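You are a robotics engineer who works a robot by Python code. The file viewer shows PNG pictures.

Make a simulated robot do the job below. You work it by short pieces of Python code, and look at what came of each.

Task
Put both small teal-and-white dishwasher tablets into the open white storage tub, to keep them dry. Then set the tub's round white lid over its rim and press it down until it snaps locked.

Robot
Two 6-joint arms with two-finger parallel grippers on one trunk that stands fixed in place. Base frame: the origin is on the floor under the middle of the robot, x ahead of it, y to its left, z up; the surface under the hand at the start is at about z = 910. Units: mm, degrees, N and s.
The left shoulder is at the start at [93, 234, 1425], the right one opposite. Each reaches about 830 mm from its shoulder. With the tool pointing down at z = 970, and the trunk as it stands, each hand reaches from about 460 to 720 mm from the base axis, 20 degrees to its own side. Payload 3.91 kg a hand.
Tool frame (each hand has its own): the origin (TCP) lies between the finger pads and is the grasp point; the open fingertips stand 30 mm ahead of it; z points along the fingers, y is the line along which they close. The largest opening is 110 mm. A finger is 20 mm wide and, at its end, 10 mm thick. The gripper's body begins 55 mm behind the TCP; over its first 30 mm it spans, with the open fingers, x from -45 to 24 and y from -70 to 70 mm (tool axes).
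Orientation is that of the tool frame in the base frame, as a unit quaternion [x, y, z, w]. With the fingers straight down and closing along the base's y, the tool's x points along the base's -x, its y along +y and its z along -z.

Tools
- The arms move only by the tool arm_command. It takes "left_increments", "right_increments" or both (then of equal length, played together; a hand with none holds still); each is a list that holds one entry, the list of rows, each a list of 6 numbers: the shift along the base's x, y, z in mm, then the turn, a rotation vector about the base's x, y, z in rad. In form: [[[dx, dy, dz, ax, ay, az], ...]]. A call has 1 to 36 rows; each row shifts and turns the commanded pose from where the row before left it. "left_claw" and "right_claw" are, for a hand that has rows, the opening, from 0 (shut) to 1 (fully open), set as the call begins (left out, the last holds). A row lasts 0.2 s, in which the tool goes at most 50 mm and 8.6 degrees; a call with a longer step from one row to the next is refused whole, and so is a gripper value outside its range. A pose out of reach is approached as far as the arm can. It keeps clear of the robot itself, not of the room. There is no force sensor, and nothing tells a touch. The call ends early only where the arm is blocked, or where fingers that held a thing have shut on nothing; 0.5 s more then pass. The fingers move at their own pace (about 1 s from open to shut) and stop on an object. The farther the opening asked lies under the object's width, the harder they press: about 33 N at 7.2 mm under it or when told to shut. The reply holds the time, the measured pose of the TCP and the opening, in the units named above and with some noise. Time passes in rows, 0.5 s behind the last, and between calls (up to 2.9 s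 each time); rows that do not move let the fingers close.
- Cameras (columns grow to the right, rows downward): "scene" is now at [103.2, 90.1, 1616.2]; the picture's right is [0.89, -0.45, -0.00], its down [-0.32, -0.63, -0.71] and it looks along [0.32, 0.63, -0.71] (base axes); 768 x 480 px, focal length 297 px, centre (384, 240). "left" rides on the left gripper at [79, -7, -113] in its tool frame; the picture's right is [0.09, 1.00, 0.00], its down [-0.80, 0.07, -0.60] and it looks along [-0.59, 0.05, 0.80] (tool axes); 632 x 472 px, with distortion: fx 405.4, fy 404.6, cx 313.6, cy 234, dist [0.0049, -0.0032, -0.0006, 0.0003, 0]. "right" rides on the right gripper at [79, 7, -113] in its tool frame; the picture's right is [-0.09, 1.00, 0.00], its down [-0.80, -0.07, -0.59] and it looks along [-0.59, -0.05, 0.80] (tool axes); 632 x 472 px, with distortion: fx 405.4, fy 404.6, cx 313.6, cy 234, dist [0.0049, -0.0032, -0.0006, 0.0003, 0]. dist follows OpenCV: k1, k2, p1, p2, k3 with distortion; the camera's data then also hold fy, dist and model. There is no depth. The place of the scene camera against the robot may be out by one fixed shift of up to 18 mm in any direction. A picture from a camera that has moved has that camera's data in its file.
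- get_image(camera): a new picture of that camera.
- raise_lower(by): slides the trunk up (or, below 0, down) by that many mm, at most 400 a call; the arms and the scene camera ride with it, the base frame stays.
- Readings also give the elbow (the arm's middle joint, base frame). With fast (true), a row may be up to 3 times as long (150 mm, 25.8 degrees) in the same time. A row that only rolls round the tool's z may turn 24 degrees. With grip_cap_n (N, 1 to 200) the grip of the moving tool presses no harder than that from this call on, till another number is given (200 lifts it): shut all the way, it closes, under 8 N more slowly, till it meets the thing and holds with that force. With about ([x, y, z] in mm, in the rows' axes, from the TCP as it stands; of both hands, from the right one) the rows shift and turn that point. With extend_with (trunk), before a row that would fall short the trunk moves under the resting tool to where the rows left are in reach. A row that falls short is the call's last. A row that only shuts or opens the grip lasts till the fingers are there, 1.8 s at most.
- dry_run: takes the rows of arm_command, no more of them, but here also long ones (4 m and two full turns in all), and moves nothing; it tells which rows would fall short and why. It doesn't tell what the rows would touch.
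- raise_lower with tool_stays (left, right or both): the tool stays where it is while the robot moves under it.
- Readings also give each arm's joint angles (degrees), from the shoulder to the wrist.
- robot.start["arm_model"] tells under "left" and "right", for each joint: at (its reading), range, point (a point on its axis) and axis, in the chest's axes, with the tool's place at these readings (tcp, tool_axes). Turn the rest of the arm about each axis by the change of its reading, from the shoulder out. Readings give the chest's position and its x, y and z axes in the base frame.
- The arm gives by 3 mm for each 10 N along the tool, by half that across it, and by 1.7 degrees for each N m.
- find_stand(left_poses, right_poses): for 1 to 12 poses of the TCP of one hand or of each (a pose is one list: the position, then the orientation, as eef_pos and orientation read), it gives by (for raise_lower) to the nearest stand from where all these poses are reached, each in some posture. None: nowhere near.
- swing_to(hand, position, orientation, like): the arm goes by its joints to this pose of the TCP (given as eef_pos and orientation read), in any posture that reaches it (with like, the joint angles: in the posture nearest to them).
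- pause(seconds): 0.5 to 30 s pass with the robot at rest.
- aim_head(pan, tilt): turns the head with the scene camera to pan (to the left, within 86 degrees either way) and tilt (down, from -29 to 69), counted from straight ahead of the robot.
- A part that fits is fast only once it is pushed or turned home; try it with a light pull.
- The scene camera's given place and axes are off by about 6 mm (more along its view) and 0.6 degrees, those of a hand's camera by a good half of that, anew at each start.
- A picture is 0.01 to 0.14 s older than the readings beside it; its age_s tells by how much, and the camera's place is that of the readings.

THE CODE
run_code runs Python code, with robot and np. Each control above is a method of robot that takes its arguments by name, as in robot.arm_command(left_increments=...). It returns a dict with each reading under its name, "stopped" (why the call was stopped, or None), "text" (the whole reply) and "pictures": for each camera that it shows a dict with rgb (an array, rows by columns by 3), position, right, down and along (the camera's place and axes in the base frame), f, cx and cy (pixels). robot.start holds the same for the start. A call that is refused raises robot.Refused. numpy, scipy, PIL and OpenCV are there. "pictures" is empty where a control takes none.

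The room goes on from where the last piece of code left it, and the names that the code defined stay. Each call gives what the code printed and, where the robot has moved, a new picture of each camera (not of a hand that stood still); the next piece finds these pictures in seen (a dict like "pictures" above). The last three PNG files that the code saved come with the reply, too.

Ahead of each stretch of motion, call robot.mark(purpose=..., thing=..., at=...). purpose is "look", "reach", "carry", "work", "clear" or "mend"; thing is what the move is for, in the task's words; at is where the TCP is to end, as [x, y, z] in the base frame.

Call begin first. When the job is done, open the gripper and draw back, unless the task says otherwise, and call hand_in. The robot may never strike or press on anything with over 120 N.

Request:
begin()

```text
The code runs in /workdir/runs/start0.
time_s: 0.0
left_eef_pos: [641.5, 235.0, 1112.9]
left_orientation: [0.001, 1.0, 0.0, -0.001]
left_finger_gap: 109.9
left_joint angles: [47.6, 10.9, 0.0, 67.7, 13.1, -113.8, 8.0]
left_elbow: [365.0, 267.1, 1206.9]
right_eef_pos: [593.3, 91.7, 1202.3]
right_orientation: [0.002, 1.0, 0.0, -0.001]
right_finger_gap: 109.8
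right_joint angles: [65.7, -22.3, 0.0, 54.5, -2.5, -116.3, 32.1]
right_elbow: [361.3, -55.9, 1285.9]
trunk travel left (down, up): [-915.0, 25.0]
chest position: [7.8, 2.4, 1420.1]
chest axes: [[1.0, -0.0002, -0.0052], [0.0002, 1.0, -0.0015], [0.0052, 0.0015, 1.0]]
head pan, tilt: [63.0, 44.8]
at 0 s; pictures: scene, right, left
```

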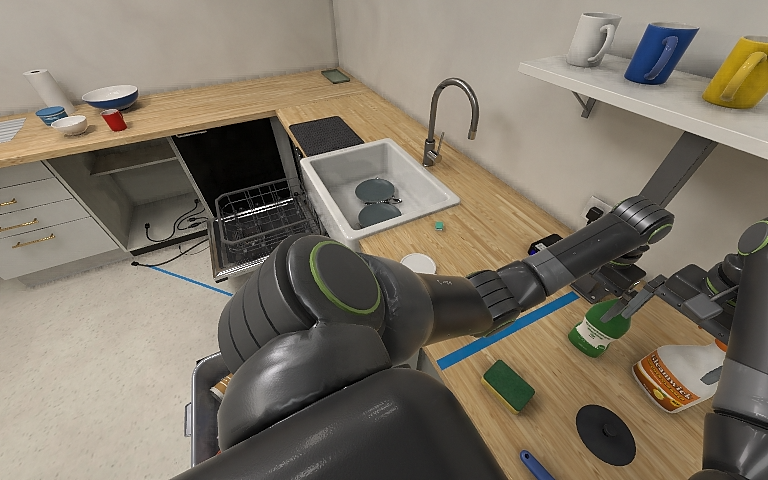

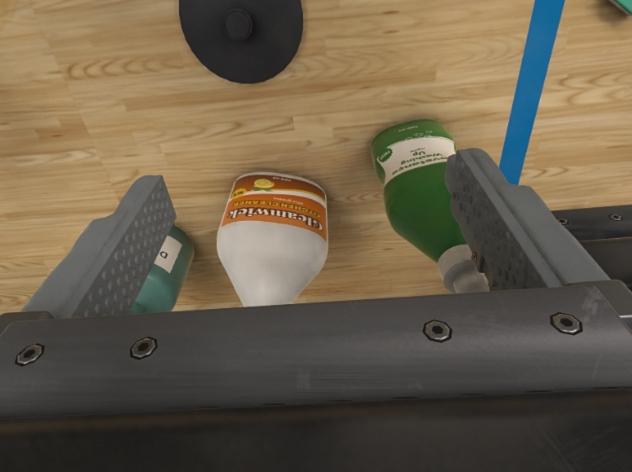

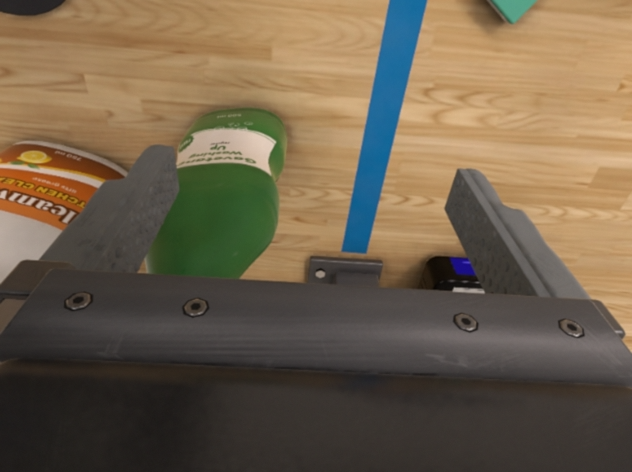

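```python
import json
s=robot.start
print(s.keys())
for k,v in s.items():
    if k not in('pictures','text'): print(k,v)
for c,p in s['pictures'].items():
    print(c,{k:v for k,v in p.items() if k!='rgb'})
from PIL import Image
im=Image.fromarray(s['pictures']['scene']['rgb'])
im.crop((340,160,640,380)).resize((1200,880),Image.LANCZOS).save('a.png')
```

```text
dict_keys(['stopped', 'text', 'time_s', 'left_eef_pos', 'left_orientation', 'left_finger_gap', 'left_joint angles', 'left_elbow', 'right_eef_pos', 'right_orientation', 'right_finger_gap', 'right_joint angles', 'right_elbow', 'trunk travel left (down, up)', 'chest position', 'chest axes', 'head pan, tilt', 'pictures', 'arm_model'])
stopped None
time_s 0.0
left_eef_pos [641.5, 235.0, 1112.9]
left_orientation [0.001, 1.0, 0.0, -0.001]
left_finger_gap 109.9
left_joint angles [47.6, 10.9, 0.0, 67.7, 13.1, -113.8, 8.0]
left_elbow [365.0, 267.1, 1206.9]
right_eef_pos [593.3, 91.7, 1202.3]
right_orientation [0.002, 1.0, 0.0, -0.001]
right_finger_gap 109.8
right_joint angles [65.7, -22.3, 0.0, 54.5, -2.5, -116.3, 32.1]
right_elbow [361.3, -55.9, 1285.9]
trunk travel left (down, up) [-915.0, 25.0]
chest position [7.8, 2.4, 1420.1]
chest axes [[1.0, -0.0002, -0.0052], [0.0002, 1.0, -0.0015], [0.0052, 0.0015, 1.0]]
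head pan, tilt [63.0, 44.8]
arm_model {'left': {'at': [47.55, 10.88, 0.0, 67.67, 13.08, -113.83, 8.02], 'range': [[-66.0, 170.0], [-23.0, 147.0], [0.0, 0.0], [2.0, 144.0], [-164.0, 164.0], [-115.0, 115.0], [-172.0, 172.0]], 'point': [[72.6, 162.9, 0.8], [85.3, 231.5, 6.4], [163.0, 243.0, -63.2], [357.7, 266.2, -211.5], [450.0, 257.7, -190.9], [627.9, 232.4, -109.6], [628.4, 232.5, -164.6]], 'axis': [[0.0013, -0.9685, -0.2488], [0.6712, -0.1836, 0.7182], [0.0, 0.0, 0.0], [-0.0432, -0.9769, -0.2094], [-0.902, 0.1283, -0.4123], [-0.1393, -0.9902, -0.0033], [-0.0095, -0.002, 1.0]], 'slides': [False, False, False, False, False, False, False], 'tcp': [629.7, 232.8, -299.6], 'tool_axes': [[-1.0, -0.0003, -0.0095], [-0.0003, 1.0, 0.002], [0.0095, 0.002, -1.0]]}, 'right': {'at': [65.7, -22.33, 0.0, 54.51, -2.54, -116.35, 32.06], 'range': [[-66.0, 170.0], [-23.0, 147.0], [0.0, 0.0], [2.0, 144.0], [-164.0, 164.0], [-115.0, 115.0], [-172.0, 172.0]], 'point': [[72.6, -167.1, 0.3], [88.3, -234.6, 10.2], [165.3, -182.4, -38.4], [353.2, -56.0, -134.1], [430.7, -6.8, -110.0], [580.0, 86.2, -20.8], [580.5, 86.4, -75.8]], 'axis': [[-0.0013, -0.9693, 0.246], [-0.4068, -0.2242, -0.8856], [0.0, 0.0, 0.0], [0.5443, -0.838, -0.0379], [0.7572, 0.4713, 0.4523], [0.5278, -0.8494, 0.0016], [0.0089, 0.0037, -1.0]], 'slides': [False, False, False, False, False, False, False], 'tcp': [581.7, 86.9, -210.8], 'tool_axes': [[-1.0, 0.0035, -0.0089], [0.0035, 1.0, 0.0037], [0.0089, 0.0037, -1.0]]}}
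scene {'position': array([ 103.2,   90.1, 1616.2]), 'right': array([ 0.8907, -0.4545, -0.004 ]), 'down': array([-0.3239, -0.6285, -0.7072]), 'along': array([ 0.3189,  0.6312, -0.707 ]), 'f': 296.6, 'cx': 384.0, 'cy': 240.0, 'age_s': 0.028}
right {'position': array([ 515.9,   99.1, 1316.2]), 'right': array([ 9.130e-02,  9.958e-01, -4.000e-04]), 'down': array([ 0.8017, -0.0733,  0.5934]), 'along': array([ 0.5908, -0.0544, -0.805 ]), 'f': 405.4, 'cx': 313.6, 'cy': 234.0, 'fy': 404.6, 'dist': array([ 0.0049, -0.0032, -0.0006,  0.0003,  0.    ]), 'model': 'radial', 'age_s': 0.019}
left {'position': array([ 562.1,  227.9, 1223.9]), 'right': array([-8.780e-02,  9.961e-01, -5.000e-04]), 'down': array([0.8006, 0.0708, 0.595 ]), 'along': array([ 0.5928,  0.0519, -0.8037]), 'f': 405.4, 'cx': 313.6, 'cy': 234.0, 'fy': 404.6, 'dist': array([ 0.0049, -0.0032, -0.0006,  0.0003,  0.    ]), 'model': 'radial', 'age_s': 0.027}
at 0 s; pictures: a.png
```

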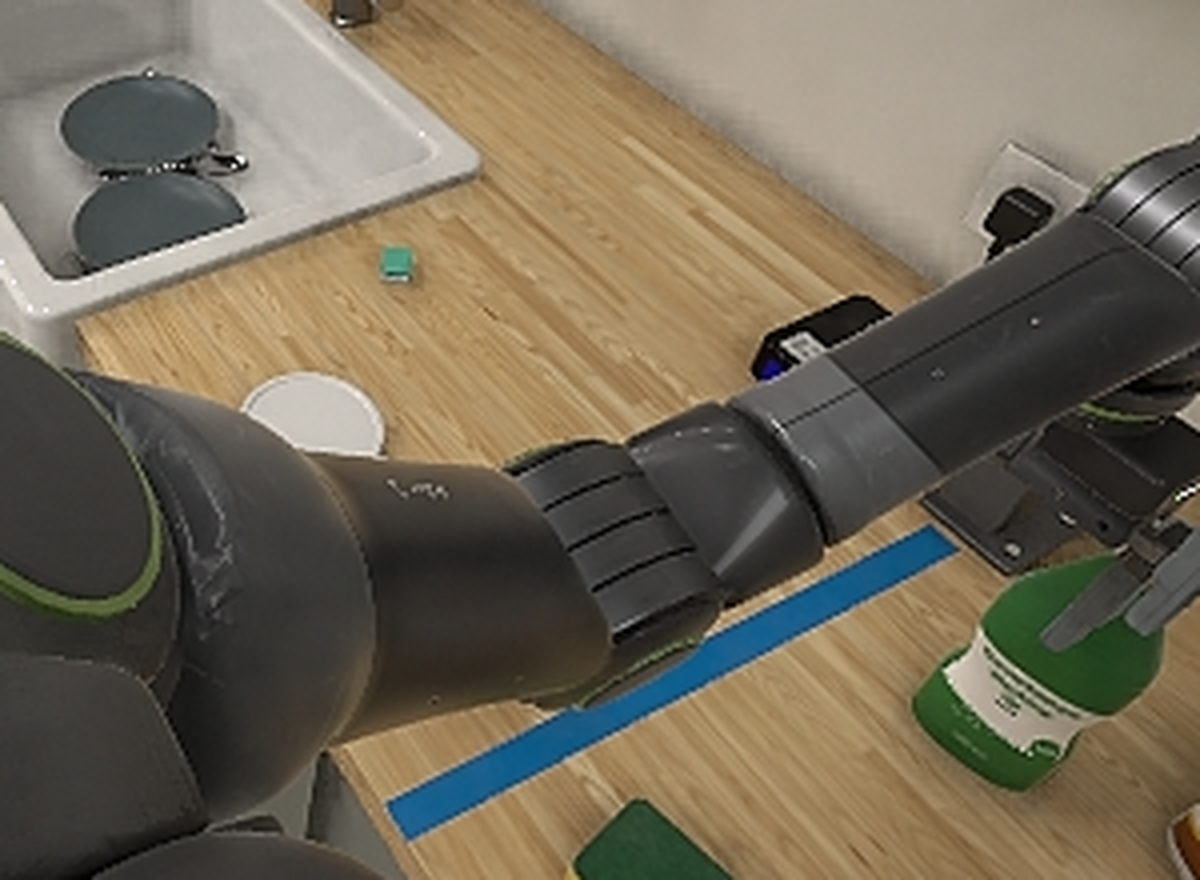

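```python
import cv2
from scipy.spatial.transform import Rotation as Rot
def ray(p,u,v):
    if 'dist' in p:
        K=np.array([[p['f'],0,p['cx']],[0,p['fy'],p['cy']],[0,0,1.]])
        x,y=cv2.undistortPoints(np.array([[[u,v]]],float),K,np.array(p['dist']))[0,0]
    else:
        x=(u-p['cx'])/p['f'];y=(v-p['cy'])/p['f']
    d=np.array(p['along'])+x*np.array(p['right'])+y*np.array(p['down'])
    return np.array(p['position'],float),d/np.linalg.norm(d)
def onz(p,u,v,z):
    o,d=ray(p,u,v);return o+d*(z-o[2])/d[2]
def proj(p,P):
    P=np.atleast_2d(np.array(P,float))-p['position']
    c=np.stack([P@p['right'],P@p['down'],P@p['along']],1)
    if 'dist' in p:
        K=np.array([[p['f'],0,p['cx']],[0,p['fy'],p['cy']],[0,0,1.]])
        return cv2.projectPoints(c,np.zeros(3),np.zeros(3),K,np.array(p['dist']))[0][:,0]
    return np.stack([p['cx']+p['f']*c[:,0]/c[:,2],p['cy']+p['f']*c[:,1]/c[:,2]],1)
def crop(p,box,name,sc=4):
    im=Image.fromarray(p['rgb']).crop(box)
    im.resize((im.width*sc,im.height*sc),Image.BICUBIC).save(name)
np.set_printoptions(precision=1,suppress=True)
P0=s['pictures']
sc=P0['scene']
for n,(u,v),z in [('tab1',(439,225),922),('lid',(418,265),920),('tape0',(440,365),910),('tape1',(575,295),910),('sponge',(508,385),940),('edge',(360,240),910),('edge2',(425,350),910),('green',(585,345),910),('black',(545,245),930),('sinkcorner',(460,200),915)]:
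    print(n,onz(sc,u,v,z))
print(onz(P0['left'],513,22,922),onz(P0['left'],355,252,910),onz(P0['left'],407,0,910),onz(P0['right'],620,5,922))
robot.mark(purpose='look',thing='white storage tub',at=[641.5,235,1112.9])
r=robot.aim_head(pan=15,tilt=55)
print(r['text'])
```

```text
tab1 [620.2 687.9 922. ]
lid [460.5 567.6 920. ]
tape0 [349.3 287.1 910. ]
tape1 [802.4 276.6 910. ]
sponge [445. 176. 940.]
edge [349.9 757.6 910. ]
edge2 [337.6 334.2 910. ]
green [697.4 164.2 910. ]
black [861.6 445.9 930. ]
sinkcorner [779.4 776.2 915. ]
[597.7 364.2 922. ] [812.3 291.2 910. ] [592.4 293.6 910. ] [587.7 354.  922. ]
time_s: 1.6
left_eef_pos: [641.3, 235.0, 1112.6]
left_orientation: [0.001, 1.0, 0.0, -0.001]
left_finger_gap: 109.9
left_joint angles: [47.5, 10.9, 0.0, 67.7, 13.1, -113.8, 8.0]
left_elbow: [365.0, 267.1, 1206.9]
right_eef_pos: [593.6, 92.1, 1202.5]
right_orientation: [0.002, 1.0, 0.0, -0.002]
right_finger_gap: 109.8
right_joint angles: [65.9, -22.3, 0.0, 54.2, -2.4, -116.3, 32.2]
right_elbow: [358.5, -53.9, 1282.8]
trunk travel left (down, up): [-915.0, 25.0]
chest position: [7.9, 2.4, 1420.1]
chest axes: [[1.0, 0.0, -0.0053], [0.0, 1.0, -0.0015], [0.0053, 0.0015, 1.0]]
head pan, tilt: [15.1, 54.9]
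at 2 s; pictures: scene
```

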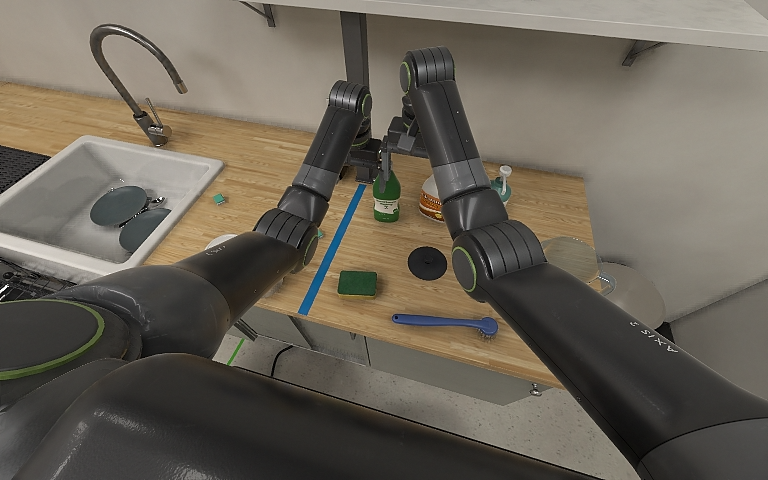

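```python
S1=seen['scene']
crop(S1,(180,160,400,330),'a.png',5)
crop(S1,(300,0,620,240),'b.png',4)
print({k:v for k,v in S1.items() if k!='rgb'})
for n,(u,v),z in [('tab1',(219,198),922),('tab2',(320,234),922),('tub?',(272,292),915),('post',(368,180),910)]:
    print(n,onz(S1,u,v,z))
```

```text
{'position': array([ 141.4,   24.7, 1599.8]), 'right': array([ 0.3, -1. ,  0. ]), 'down': array([-0.8, -0.2, -0.6]), 'along': array([ 0.6,  0.1, -0.8]), 'f': 296.6, 'cx': 384.0, 'cy': 240.0, 'age_s': 0.024}
tab1 [616.2 679.6 922. ]
tab2 [569.  326.7 922. ]
tub? [374.6 378.  915. ]
post [822.8 262.5 910. ]
at 2 s; pictures: a.png, b.png
```

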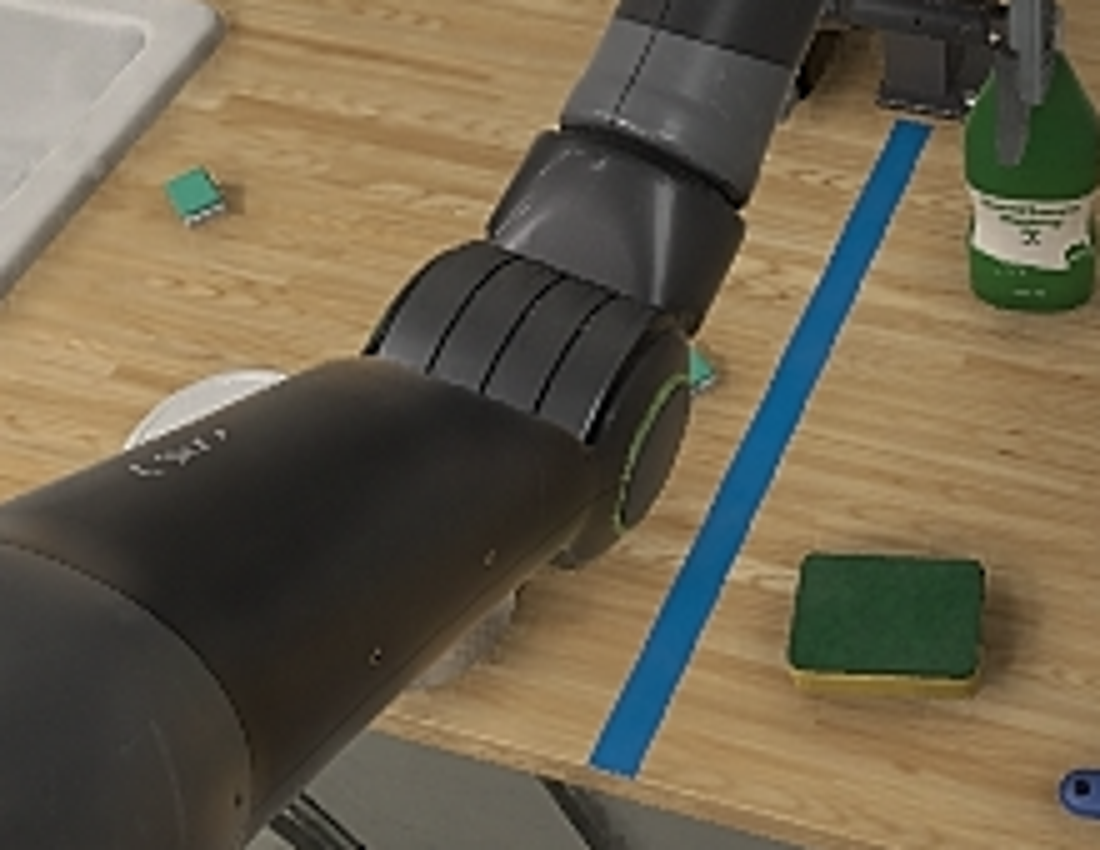

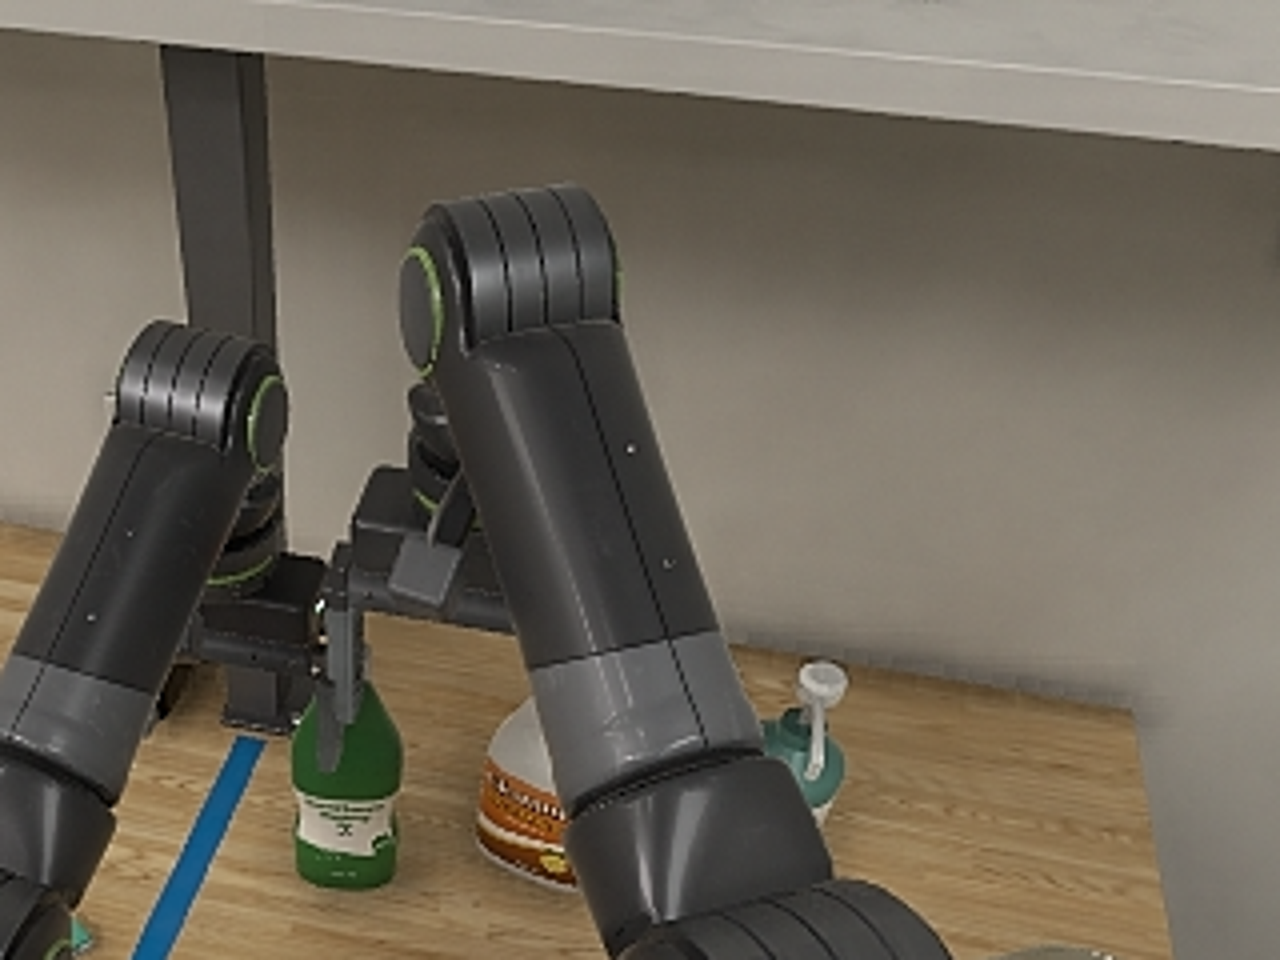

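```python
from scipy.optimize import least_squares
AM=s['arm_model']
def fk(q,hand='left',chest=None,axes=None,pts=False):
    m=AM[hand]; R=np.eye(3); t=np.zeros(3); P=[]
    for i in range(7):
        a=np.array(m['axis'][i]);p=np.array(m['point'][i])
        P.append(R@p+t)
        if np.linalg.norm(a)<.5: continue
        Ri=Rot.from_rotvec(a/np.linalg.norm(a)*np.radians(q[i]-m['at'][i])).as_matrix()
        t=t+R@(p-Ri@p); R=R@Ri
    C=np.array(s['chest axes'] if axes is None else axes).T; c=np.array(s['chest position'] if chest is None else chest)
    tcp=C@(R@np.array(m['tcp'])+t)+c; Rt=C@R@np.array(m['tool_axes']).T
    if pts: return tcp,Rt,np.array([C@p+c for p in P])
    return tcp,Rt
idx=[0,1,3,4,5,6]
def ik(pos,R,q0,hand='left',dz=0):
    ch=np.array(s['chest position'])+[0,0,dz]
    rg=np.array(AM[hand]['range'])[idx]
    def f(x):
        q=np.zeros(7);q[idx]=x
        p,Rt=fk(q,hand,ch)
        return np.r_[p-pos,300*Rot.from_matrix(Rt@R.T).as_rotvec()]
    x0=np.clip(np.array(q0,float)[idx],rg[:,0]+.01,rg[:,1]-.01)
    o=least_squares(f,x0,bounds=(rg[:,0],rg[:,1]))
    q=np.zeros(7);q[idx]=o.x
    return q,np.linalg.norm(o.fun),fk(q,hand,ch,pts=True)[2]
Rdown=np.diag([-1.,1,-1])
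def ori(yaw,tilt=0,taz=None):
    # yaw about base z; tilt: fingers lean outward toward azimuth taz
    if taz is None: taz=yaw
    ax=np.array([np.sin(np.radians(taz)),-np.cos(np.radians(taz)),0])
    return Rot.from_rotvec(ax*np.radians(tilt)).as_matrix()@Rot.from_euler('z',yaw,degrees=True).as_matrix()@Rdown
q0=s['left_joint angles']
print(fk(q0)[0], ori(0,30)[:,2])
for dz in (0,-50,-100,-150,-200):
    for tilt in (0,15,25,35,45):
        q,e,P=ik(np.array([618,683,935.]),ori(40,tilt),q0,dz=dz)
        print('tab1',dz,tilt,q,round(e,1),P[3])
for dz in (0,-100,-150):
  for n,p in (('tab2',[580,350,940]),('tab2hi',[540,350,1060]),('tub',[400,410,1030]),('tubhi',[400,410,1100]),('lid',[460,567,940]),('lidhi',[460,567,1050])):
    q,e,P=ik(np.array(p,float),ori(30),q0,dz=dz)
    print(n,dz,q,round(e,1),P[3])
def tri(obs):
    A=np.zeros((3,3));b=np.zeros(3)
    for p,u,v in obs:
        o,d=ray(p,u,v);M=np.eye(3)-np.outer(d,d);A+=M;b+=M@o
    X=np.linalg.solve(A,b)
    return X,[np.round(proj(p,X)[0]-[u,v],1) for p,u,v in obs]
crop(P0['scene'],(424,212,456,240),'a.png',24)
crop(S1,(204,185,236,213),'b.png',24)
crop(P0['left'],(470,0,560,50),'c.png',10)
```

```text
[ 636.4  234.6 1117.5] [ 0.5  0.  -0.9]
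tab1 0 0 [ 47.9  42.4   0.    7.   33.8 -59.8   2. ] 97.9 [ 335.8  441.  1280.3]
tab1 0 15 [ 46.2  41.4   0.    7.   33.9 -46.8   2.4] 63.6 [ 331.6  438.  1269.6]
tab1 0 25 [ 44.7  40.4   0.    7.   33.8 -37.2   3. ] 44.3 [ 327.8  435.  1260.2]
tab1 0 35 [ 42.8  39.2   0.    7.   33.2 -26.6   4.1] 29.1 [ 322.7  431.1 1248.8]
tab1 0 45 [ 40.7  37.8   0.    7.   30.6 -15.1   7.3] 19.3 [ 316.4  426.1 1235.7]
tab1 -50 0 [ 51.4  44.5   0.    7.   32.5 -64.9   1.7] 80.9 [ 343.   446.8 1252.4]
tab1 -50 15 [ 49.8  43.6   0.    7.   32.8 -52.    2. ] 44.7 [ 339.7  444.5 1242.3]
tab1 -50 25 [ 48.3  42.7   0.    7.   33.  -42.4   2.4] 23.7 [ 336.4  442.1 1233. ]
tab1 -50 35 [ 46.4  41.6   0.    7.   32.9 -31.6   3.2] 6.3 [ 332.   438.8 1221.2]
tab1 -50 45 [ 36.4  40.5   0.   22.7  24.3 -27.   16.8] 0.0 [ 293.1  443.6 1178.2]
tab1 -100 0 [ 55.2  46.5   0.    7.   31.  -69.9   1.5] 66.8 [ 349.3  451.8 1225.8]
tab1 -100 15 [ 53.7  45.8   0.    7.   31.4 -57.3   1.7] 29.0 [ 346.8  450.2 1216.7]
tab1 -100 25 [ 52.3  45.    0.    7.   31.7 -47.8   1.9] 6.3 [ 344.3  448.5 1207.9]
tab1 -100 35 [ 38.2  44.8   0.   30.7  29.2 -47.1  14.1] 0.0 [ 293.2  462.  1150. ]
tab1 -100 45 [ 30.6  44.    0.   41.2  22.6 -39.9  23.8] 0.0 [ 261.3  464.9 1121.9]
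tab1 -150 0 [ 59.3  48.5   0.    7.   29.1 -74.9   1.3] 55.6 [ 354.5  455.9 1200.4]
tab1 -150 15 [ 57.9  47.9   0.    7.   29.6 -62.6   1.4] 16.5 [ 352.8  455.  1192.6]
tab1 -150 25 [ 46.8  47.9   0.   25.4  31.4 -61.1   8.7] 0.0 [ 319.3  467.3 1144.4]
tab1 -150 35 [ 35.8  48.2   0.   42.5  29.8 -56.6  18.1] 0.0 [ 277.   478.7 1104.7]
tab1 -150 45 [ 29.   47.6   0.   51.3  24.  -48.6  26.2] 0.0 [ 248.2  481.9 1081.6]
tab1 -200 0 [ 63.6  50.3   0.    7.   26.9 -79.8   1. ] 47.5 [ 358.5  458.9 1176. ]
tab1 -200 15 [ 62.5  49.9   0.    7.   27.4 -67.8   1.1] 7.3 [ 357.4  458.5 1169.5]
tab1 -200 25 [ 45.6  50.9   0.   35.5  32.1 -70.   11.9] 0.0 [ 307.7  481.  1100.2]
tab1 -200 35 [ 36.1  51.5   0.   49.6  31.1 -64.1  19.9] 0.0 [ 271.   492.  1068.6]
tab1 -200 45 [ 29.2  51.3   0.   58.1  26.2 -55.9  27.4] 0.0 [ 243.   496.6 1047.5]
tab2 0 [ 31.9  18.6   0.   56.8  18.  -89.3  27.4] 0.0 [ 290.8  330.8 1152.3]
tab2hi 0 [  27.8   24.5    0.    86.1   25.5 -113.4   35.6] 0.0 [ 267.1  367.9 1151.5]
tub 0 [   3.6   39.3    0.   107.2   41.3 -106.6   42.2] 0.0 [ 121.4  456.6 1151.4]
tubhi 0 [   7.4   47.6    0.   114.1   52.7 -112.7   50.9] 0.0 [ 140.1  492.4 1189.2]
lid 0 [ 16.4  43.1   0.   58.4  42.  -82.4  12.8] 0.0 [ 191.2  469.6 1182.9]
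lidhi 0 [ 15.   53.    0.   75.3  51.4 -95.6  22. ] 0.0 [ 175.1  511.  1224.3]
tab2 -100 [  33.3   22.4    0.    73.1   22.  -106.5   31.8] 0.0 [ 296.6  351.5 1065.1]
tab2hi -100 [  30.9   33.3    0.    92.5   39.2 -115.    41.5] 49.0 [ 276.4  412.5 1085.4]
tub -100 [   9.5   51.4    0.   116.2   58.2 -114.5   54.8] 0.0 [ 149.3  507.  1109.2]
tubhi -100 [  14.7   62.     0.   119.6   72.8 -115.    62.9] 5.2 [ 163.8  541.  1168.9]
lid -100 [ 14.9  52.    0.   74.1  50.4 -94.6  21.2] 0.0 [ 175.6  507.5 1119.7]
lidhi -100 [  18.1   62.6    0.    83.2   61.6 -104.4   28.3] 0.0 [ 177.3  541.3 1177.2]
tab2 -150 [  35.7   24.6    0.    78.3   24.8 -113.9   34.1] 0.0 [ 307.6  361.3 1029.1]
tab2hi -150 [  31.8   40.     0.    97.1   49.7 -115.    46.7] 70.8 [ 272.7  445.2 1060.6]
tub -150 [  13.    59.     0.   118.9   68.7 -115.    60.8] 3.9 [ 159.9  532.5 1101.1]
tubhi -150 [  19.3   69.1    0.   120.4   82.5 -115.    67. ] 8.4 [ 171.9  557.5 1163.7]
lid -150 [ 15.8  56.9   0.   79.2  55.4 -99.3  24.8] 0.0 [ 174.6  524.4 1094.4]
lidhi -150 [  21.2   66.9    0.    85.    66.3 -108.6   30.6] 0.0 [ 182.3  551.6 1155.2]
at 2 s; pictures: a.png, b.png, c.png
```

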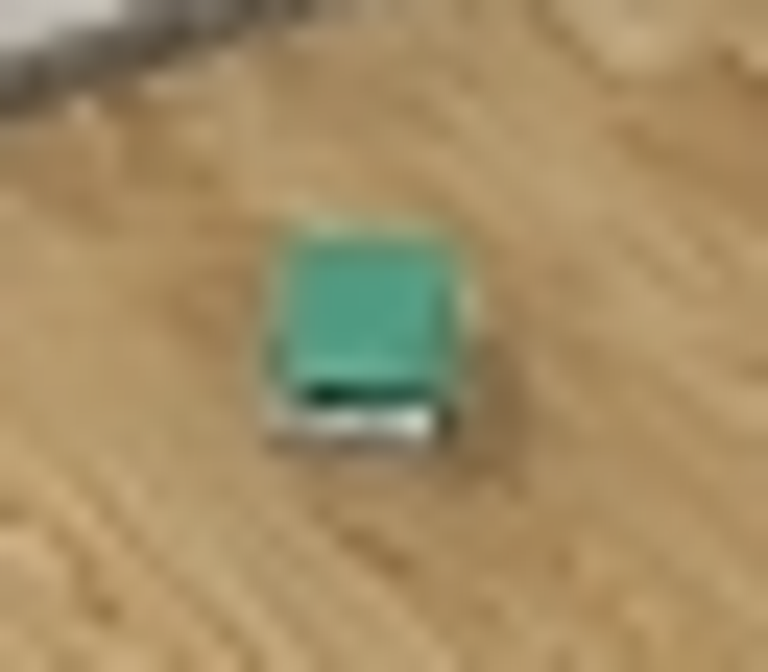

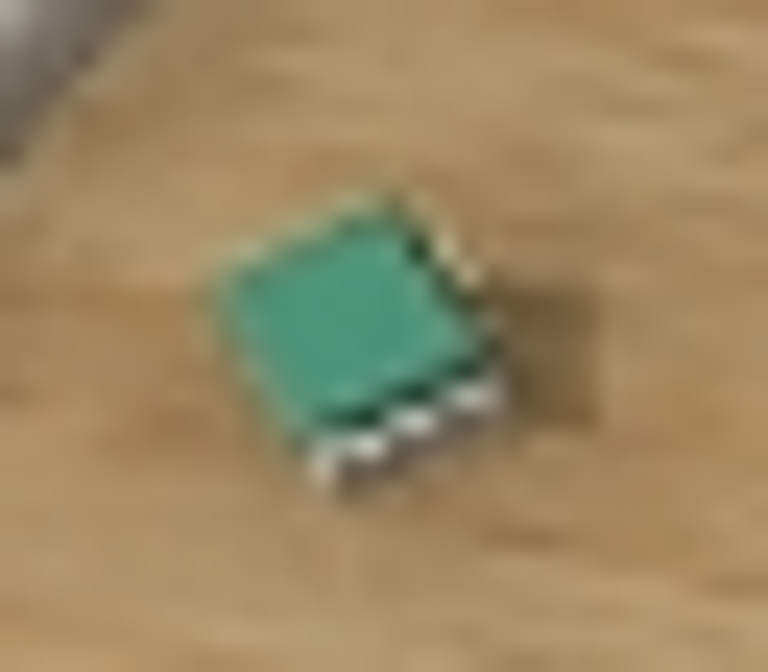

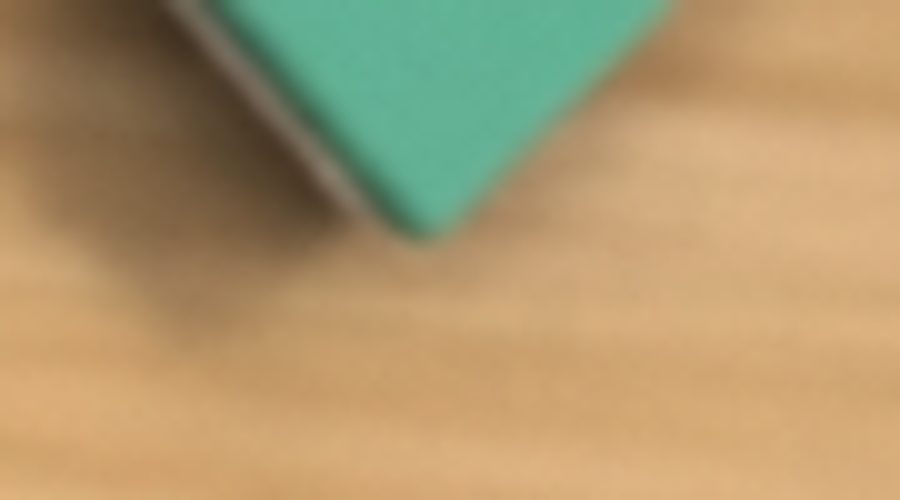

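```python
L=P0['left']
c=onz(L,470+43-.5,25-.5,925);a=onz(L,470+22.5-.5,0,925);b=onz(L,470+68-.5,0,925)
print(c,a-c,b-c,np.degrees(np.arctan2(*(a-c)[1::-1])),np.degrees(np.arctan2(*(b-c)[1::-1])))
for p,o,cs in ((P0['scene'],(424,212),[(285,232),(455,235),(450,390),(272,385)]),(S1,(204,185),[(215,275),(385,195),(490,345),(305,425)])):
    X=np.array([onz(p,o[0]+u/24-.5,o[1]+v/24-.5,925) for u,v in cs])
    print(X,X.mean(0))
    for i in range(4):
        d=X[(i+1)%4]-X[i];print(np.linalg.norm(d),np.degrees(np.arctan2(d[1],d[0])))
crop(P0['right'],(572,0,632,40),'a.png',12)
crop(S1,(305,220,337,248),'b.png',24)
```

```text
[598.8 363.1 925. ] [-12.6 -18.4   0. ] [-15.1  10.6   0. ] -124.3037407638601 144.97936007235114
[[618.1 707.9 925. ]
 [639.8 695.9 925. ]
 [619.8 668.6 925. ]
 [597.8 681.1 925. ]] [618.9 688.4 925. ]
24.79506734045319 -28.82750572069999
33.88882455859994 -126.16226348466554
25.34331648896014 150.32778195115162
33.593059157268605 52.833556129631624
[[616.4 701.1 925. ]
 [634.5 687.9 925. ]
 [614.8 660.1 925. ]
 [596.6 675.1 925. ]] [615.6 681.1 925. ]
22.410081571968263 -35.95845437065664
34.055368139577936 -125.34100438322895
23.576662260077477 140.4260364007349
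32.57532699118518 52.71758904825637
at 2 s; pictures: a.png, b.png
```

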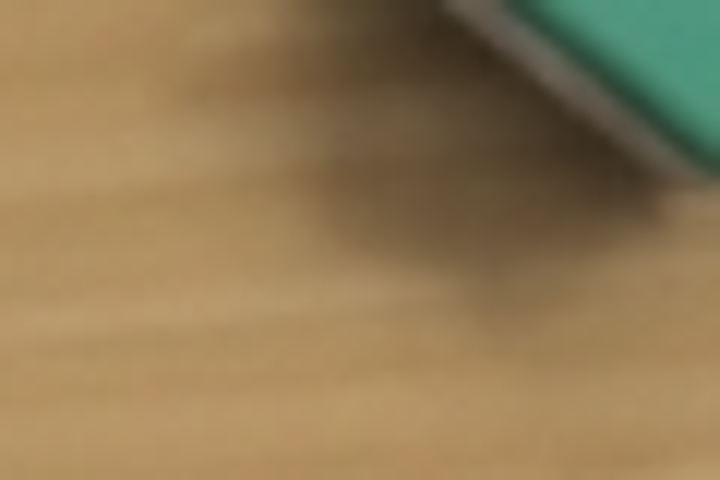

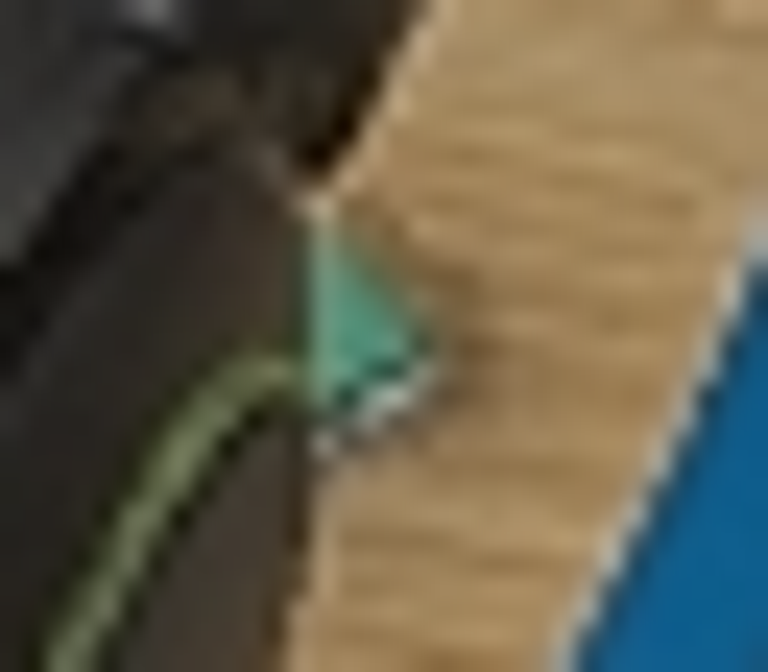

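```python
from scipy.spatial.transform import Slerp
from scipy.interpolate import PchipInterpolator
last=r
def pose(r=None,hand='left'):
    r=last if r is None else r
    return np.array(r[hand+'_eef_pos'],float),Rot.from_quat(r[hand+'_orientation']).as_matrix()
def plan(wps,v=35,w=6.5,start=None,hand='left',nmin=3):
    # smooth path through waypoints [(pos,R),...], eased at both ends
    p0,R0=pose(hand=hand) if start is None else start
    Ps=np.array([p0]+[np.array(p,float) for p,_ in wps]);Rs=Rot.from_matrix([R0]+[R for _,R in wps])
    seg=np.maximum(np.linalg.norm(np.diff(Ps,axis=0),axis=1)/v,np.degrees((Rs[1:]*Rs[:-1].inv()).magnitude())/w)+1e-6
    T=np.r_[0,np.cumsum(seg)]
    fp=PchipInterpolator(T,Ps);fr=Slerp(T,Rs)
    n=max(nmin,int(np.ceil(T[-1]))+2)
    while True:
        k=np.arange(n);wt=np.minimum(1,np.minimum(k+.8,n-k-.2)/2.5)
        t=np.clip(np.r_[0,np.cumsum(wt)]/wt.sum()*T[-1],0,T[-1])
        P=fp(t);R=fr(t)
        rows=np.c_[np.diff(P,axis=0),(R[1:]*R[:-1].inv()).as_rotvec()]
        if np.linalg.norm(rows[:,:3],axis=1).max()<min(49,v*1.3) and np.degrees(np.linalg.norm(rows[:,3:],axis=1).max())<8.4: break
        n+=1
    return rows,P,R
def show(r):
    for k in ('stopped','time_s','left_eef_pos','left_orientation','left_finger_gap','left_joint angles','left_elbow','right_eef_pos','chest position'): print(k,r.get(k))
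def go(wps,claw=None,hand='left',check=True,v=35,w=6.5,start=None,nmin=3,**kw):
    global last
    rows,P,R=plan(wps,v,w,start,hand,nmin)
    a={hand+'_increments':[rows.tolist()]}
    if claw is not None: a[hand+'_claw']=claw
    last=robot.arm_command(**a,**kw);show(last);return last
def dry(wps,hand='left',**kw):
    rows,P,R=plan(wps,hand=hand,**kw)
    d=robot.dry_run(**{hand+'_increments':[rows.tolist()]});print(len(rows),d['text']);return d
W=[([576,353,1010],ori(55))]
d=dry(W);print(d.keys())
```

```text
11 every row is in reach
dict_keys(['stopped', 'text', 'every row is in reach', 'pictures'])
at 2 s; pictures: scene
```

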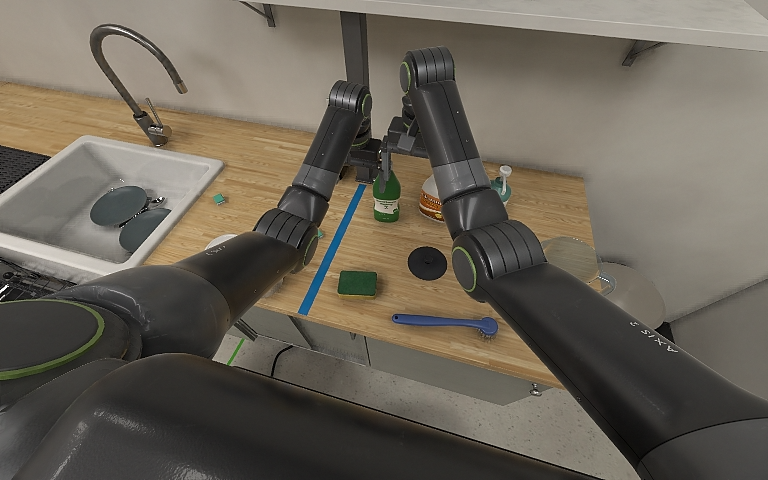

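```python
robot.mark(purpose='reach',thing='near dishwasher tablet',at=[578,355,943])
go(W,claw=0.5)
```

```text
stopped None
time_s 4.9
left_eef_pos [575.5, 353.2, 1011.8]
left_orientation [-0.462, 0.887, -0.001, -0.001]
left_finger_gap 54.6
left_joint angles [30.7, 21.8, 0.0, 72.8, 21.3, -103.4, 56.2]
left_elbow [285.3, 351.7, 1156.6]
right_eef_pos [593.4, 91.9, 1202.5]
chest position [6.5, 3.7, 1420.7]
at 5 s; pictures: scene, left
```

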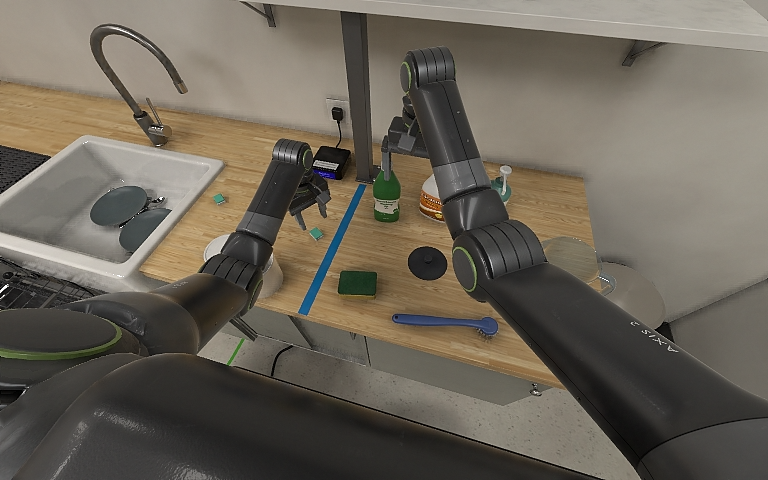

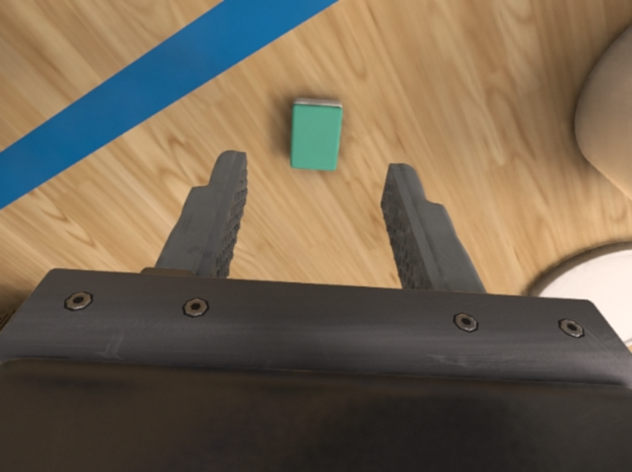

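```python
L2=seen['left'];S2=seen['scene']
crop(L2,(270,85,370,185),'a.png',10)
crop(S2,(190,200,340,320),'b.png',8)
print({k:v for k,v in L2.items() if k!='rgb'})
```

```text
{'position': array([ 535.1,  284.4, 1124.8]), 'right': array([-0.9,  0.5, -0. ]), 'down': array([0.4, 0.7, 0.6]), 'along': array([ 0.3,  0.5, -0.8]), 'f': 405.4, 'cx': 313.6, 'cy': 234.0, 'fy': 404.6, 'dist': array([ 0., -0., -0.,  0.,  0.]), 'model': 'radial', 'age_s': 0.022}
at 5 s; pictures: a.png, b.png
```

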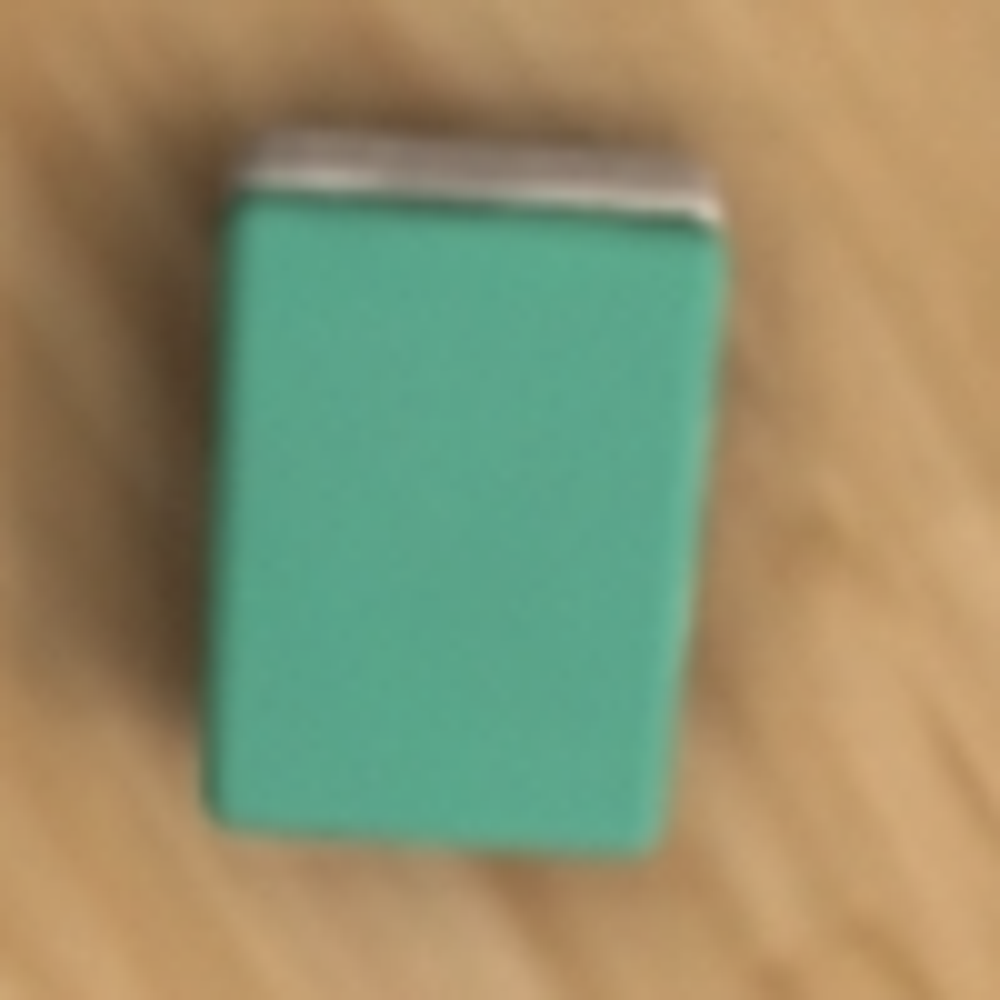

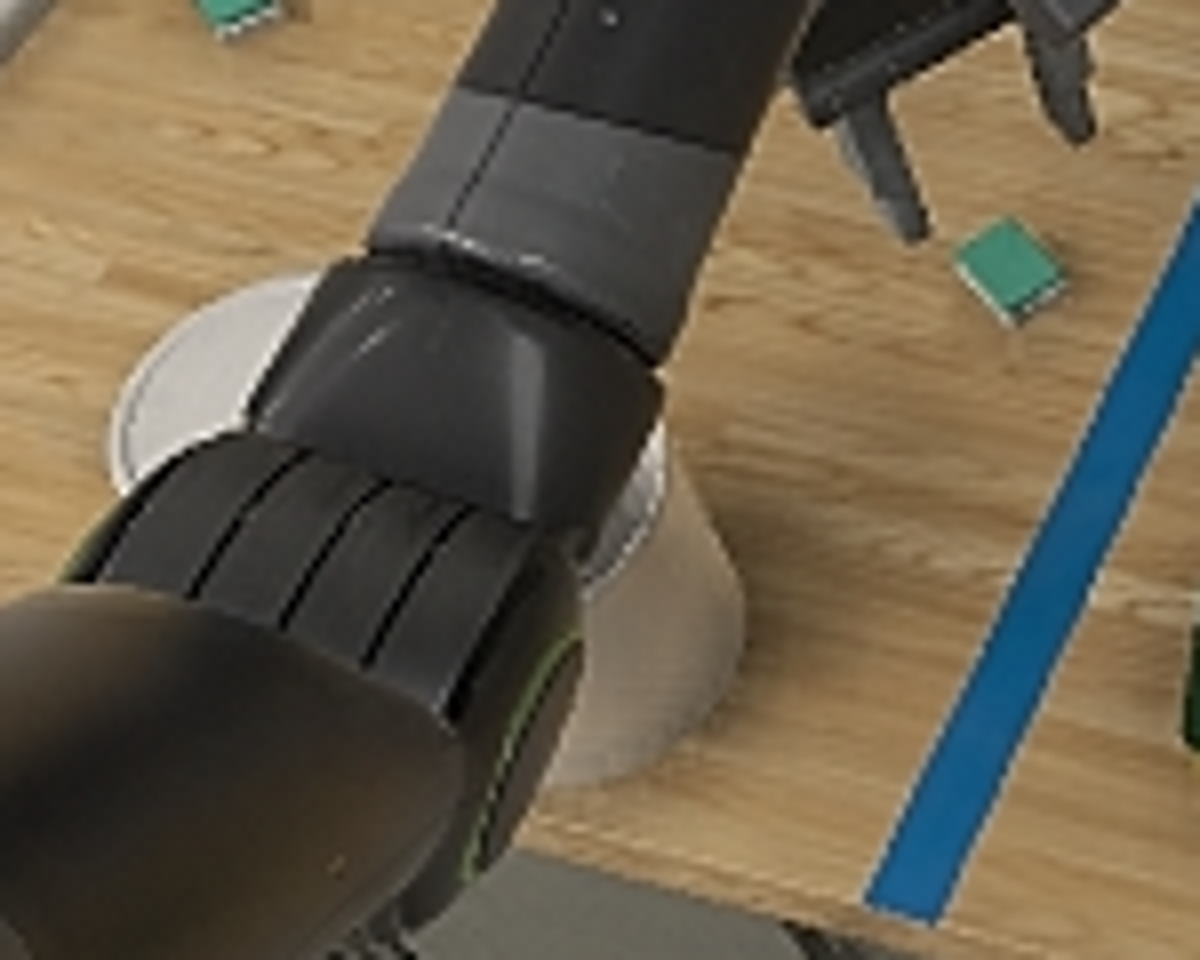

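```python
LOG=[(P0['left'],s),(L2,last)]
cs=[(228,200),(727,232),(660,862),(203,826)]
uv=[(270+u/10-.5,85+v/10-.5) for u,v in cs]
for z in (922,925,928):
    X=np.array([onz(L2,u,v,z) for u,v in uv]);print(z,X.mean(0),[ (round(np.linalg.norm(X[(i+1)%4]-X[i]),1),round(np.degrees(np.arctan2(*(X[(i+1)%4]-X[i])[1::-1])),1)) for i in range(4)])
print(tri([(L2,*uv[2]),(P0['left'],512.5,24.7)]))
p,R=pose()
for sx in (-10,0,10):
  print(sx,proj(L2,[p+R@[sx,-27.3,30],p+R@[sx,27.3,30]]))
print('scene tab2',onz(S2,190+1010/8-.5,200+263/8-.5,925))
def fitc(X):
    A=np.c_[2*X[:,:2],np.ones(len(X))];b=(X[:,:2]**2).sum(1);c=np.linalg.lstsq(A,b,rcond=None)[0]
    rr=np.sqrt(c[2]+c[0]**2+c[1]**2);return c[:2],rr,np.std(np.linalg.norm(X[:,:2]-c[:2],axis=1))
f=lambda pts,z:np.array([onz(S2,190+u/8-.5,200+v/8-.5,z) for u,v in pts])
print('base',fitc(f([(745,620),(735,680),(700,725),(650,762),(600,782),(555,787)],910)))
for z in (990,1010,1030): print('top',z,f([(660,420),(668,480),(650,530),(620,565),(585,592)],z))
print('lid',fitc(f([(320,272),(250,285),(180,322),(130,375),(110,440),(122,495)],920)))
print('base hand',fitc(np.array([onz(L2,u,v,910) for u,v in [(630,24),(607,48),(588,78),(577,105),(574,125),(578,146)]])))
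crop(L2,(150,130,490,300),'a.png',4)
crop(L2,(512,0,632,330),'b.png',3)
```

```text
922 [578.1 359.8 922. ] [(np.float64(25.2), np.float64(146.3)), (np.float64(35.5), np.float64(56.4)), (np.float64(25.5), np.float64(-35.0)), (np.float64(35.0), np.float64(-124.0))]
925 [577.5 358.7 925. ] [(np.float64(24.8), np.float64(146.3)), (np.float64(35.0), np.float64(56.4)), (np.float64(25.1), np.float64(-35.0)), (np.float64(34.4), np.float64(-124.0))]
928 [576.9 357.6 928. ] [(np.float64(24.4), np.float64(146.3)), (np.float64(34.5), np.float64(56.4)), (np.float64(24.7), np.float64(-35.0)), (np.float64(33.9), np.float64(-124.0))]
(array([621.3, 465.8, 723.2]), [array([-6.8, -7.2]), array([10.8, -1.6])])
-10 [[244.3 198.7]
 [375.4 208.4]]
0 [[244.  177.3]
 [379.8 187.7]]
10 [[243.6 154.2]
 [384.6 165.4]]
scene tab2 [569.  339.6 925. ]
base (array([399.6, 416. ]), np.float64(47.62570607974964), np.float64(0.3951221386366191))
top 990 [[444.8 389.3 990. ]
 [426.1 377.1 990. ]
 [409.1 374.2 990. ]
 [396.1 377.1 990. ]
 [385.4 382.7 990. ]]
top 1010 [[ 434.8  377.4 1010. ]
 [ 416.7  365.5 1010. ]
 [ 400.3  362.8 1010. ]
 [ 387.7  365.6 1010. ]
 [ 377.4  371.  1010. ]]
top 1030 [[ 424.9  365.5 1030. ]
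 [ 407.4  354.  1030. ]
 [ 391.5  351.3 1030. ]
 [ 379.3  354.1 1030. ]
 [ 369.3  359.3 1030. ]]
lid (array([452.9, 561.1]), np.float64(54.26531129330681), np.float64(0.32061573229921064))
base hand (array([402.3, 436.9]), np.float64(52.02177527975883), np.float64(0.15146584364120746))
at 5 s; pictures: a.png, b.png
```

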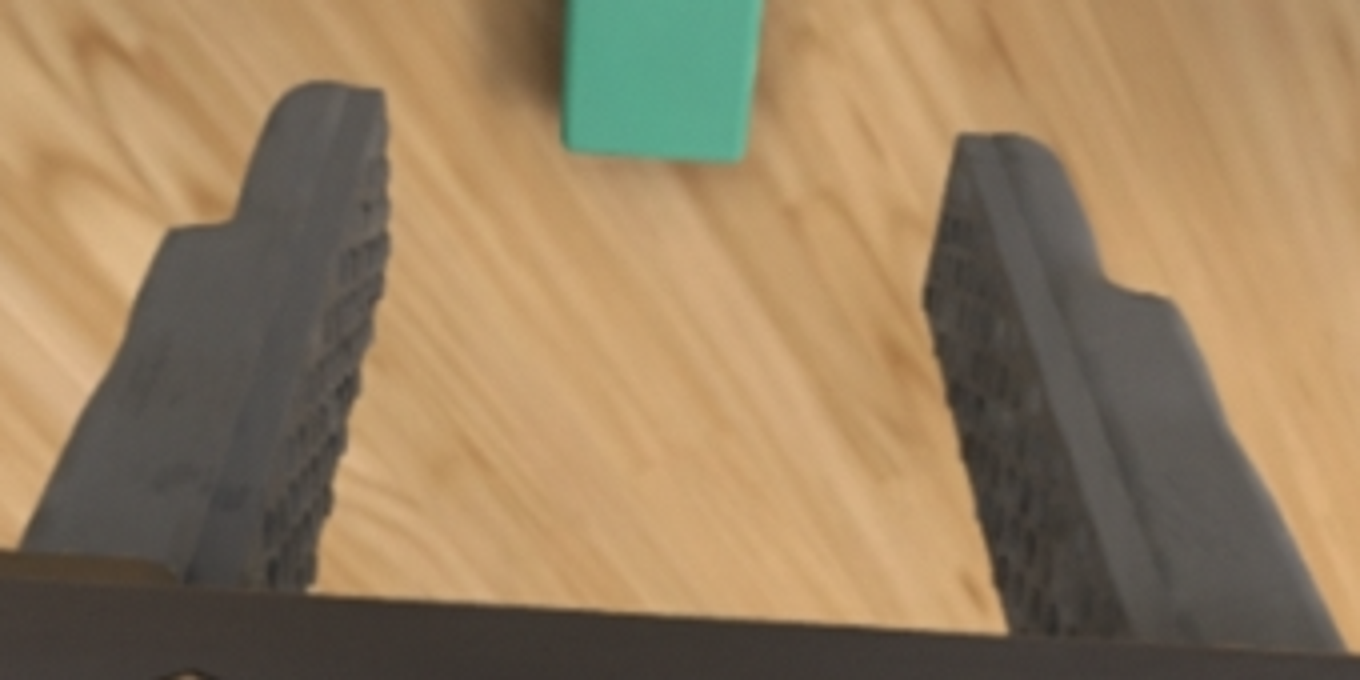

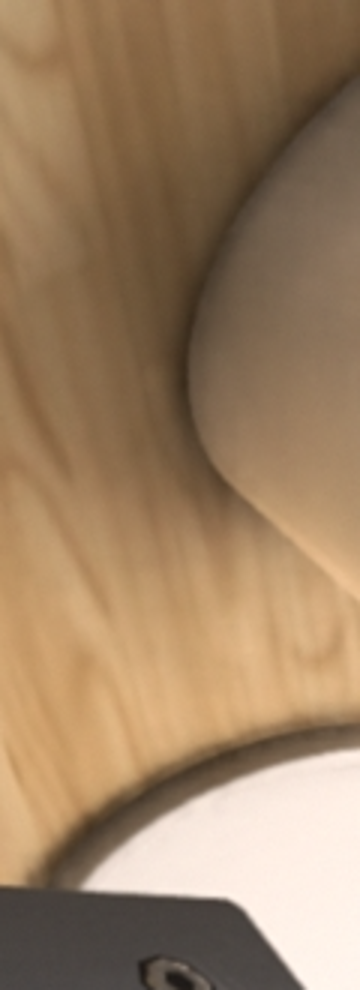

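```python
print(tri([(L2,*uv[3]),(P0['left'],512.5,24.7)]))
def ortho(p,box,z,res=0.5):
    xs=np.arange(box[0],box[1],res);ys=np.arange(box[2],box[3],res)
    X,Y=np.meshgrid(xs,ys,indexing='ij')
    U=proj(p,np.c_[X.ravel(),Y.ravel(),np.full(X.size,z)]).reshape(*X.shape,2).astype(np.float32)
    return cv2.remap(p['rgb'],U[...,0],U[...,1],cv2.INTER_CUBIC),U
bx=(560,740,250,480)
a,_=ortho(P0['left'],bx,910);b,_=ortho(L2,bx,910)
Image.fromarray(np.hstack([a,b])).save('a.png')
print(onz(L2,340,0,910),onz(L2,0,209,910),onz(L2,223,0,910),onz(L2,0,151,910))
print(onz(P0['left'],427,0,910),onz(P0['left'],367,252,910),onz(P0['left'],389,0,910),onz(P0['left'],342,251,910))
```

```text
(array([600.7, 369.5, 913.5]), [array([-0.5, -1.8]), array([1.5, 0.6])])
[536.8 311.2 910. ] [775.8 305.9 910. ] [583.6 284.2 910. ] [740.3 280.8 910. ]
[591.3 307.  910. ] [811.2 303.1 910. ] [593.5 281.5 910. ] [812.1 278.1 910. ]
at 5 s; pictures: a.png
```

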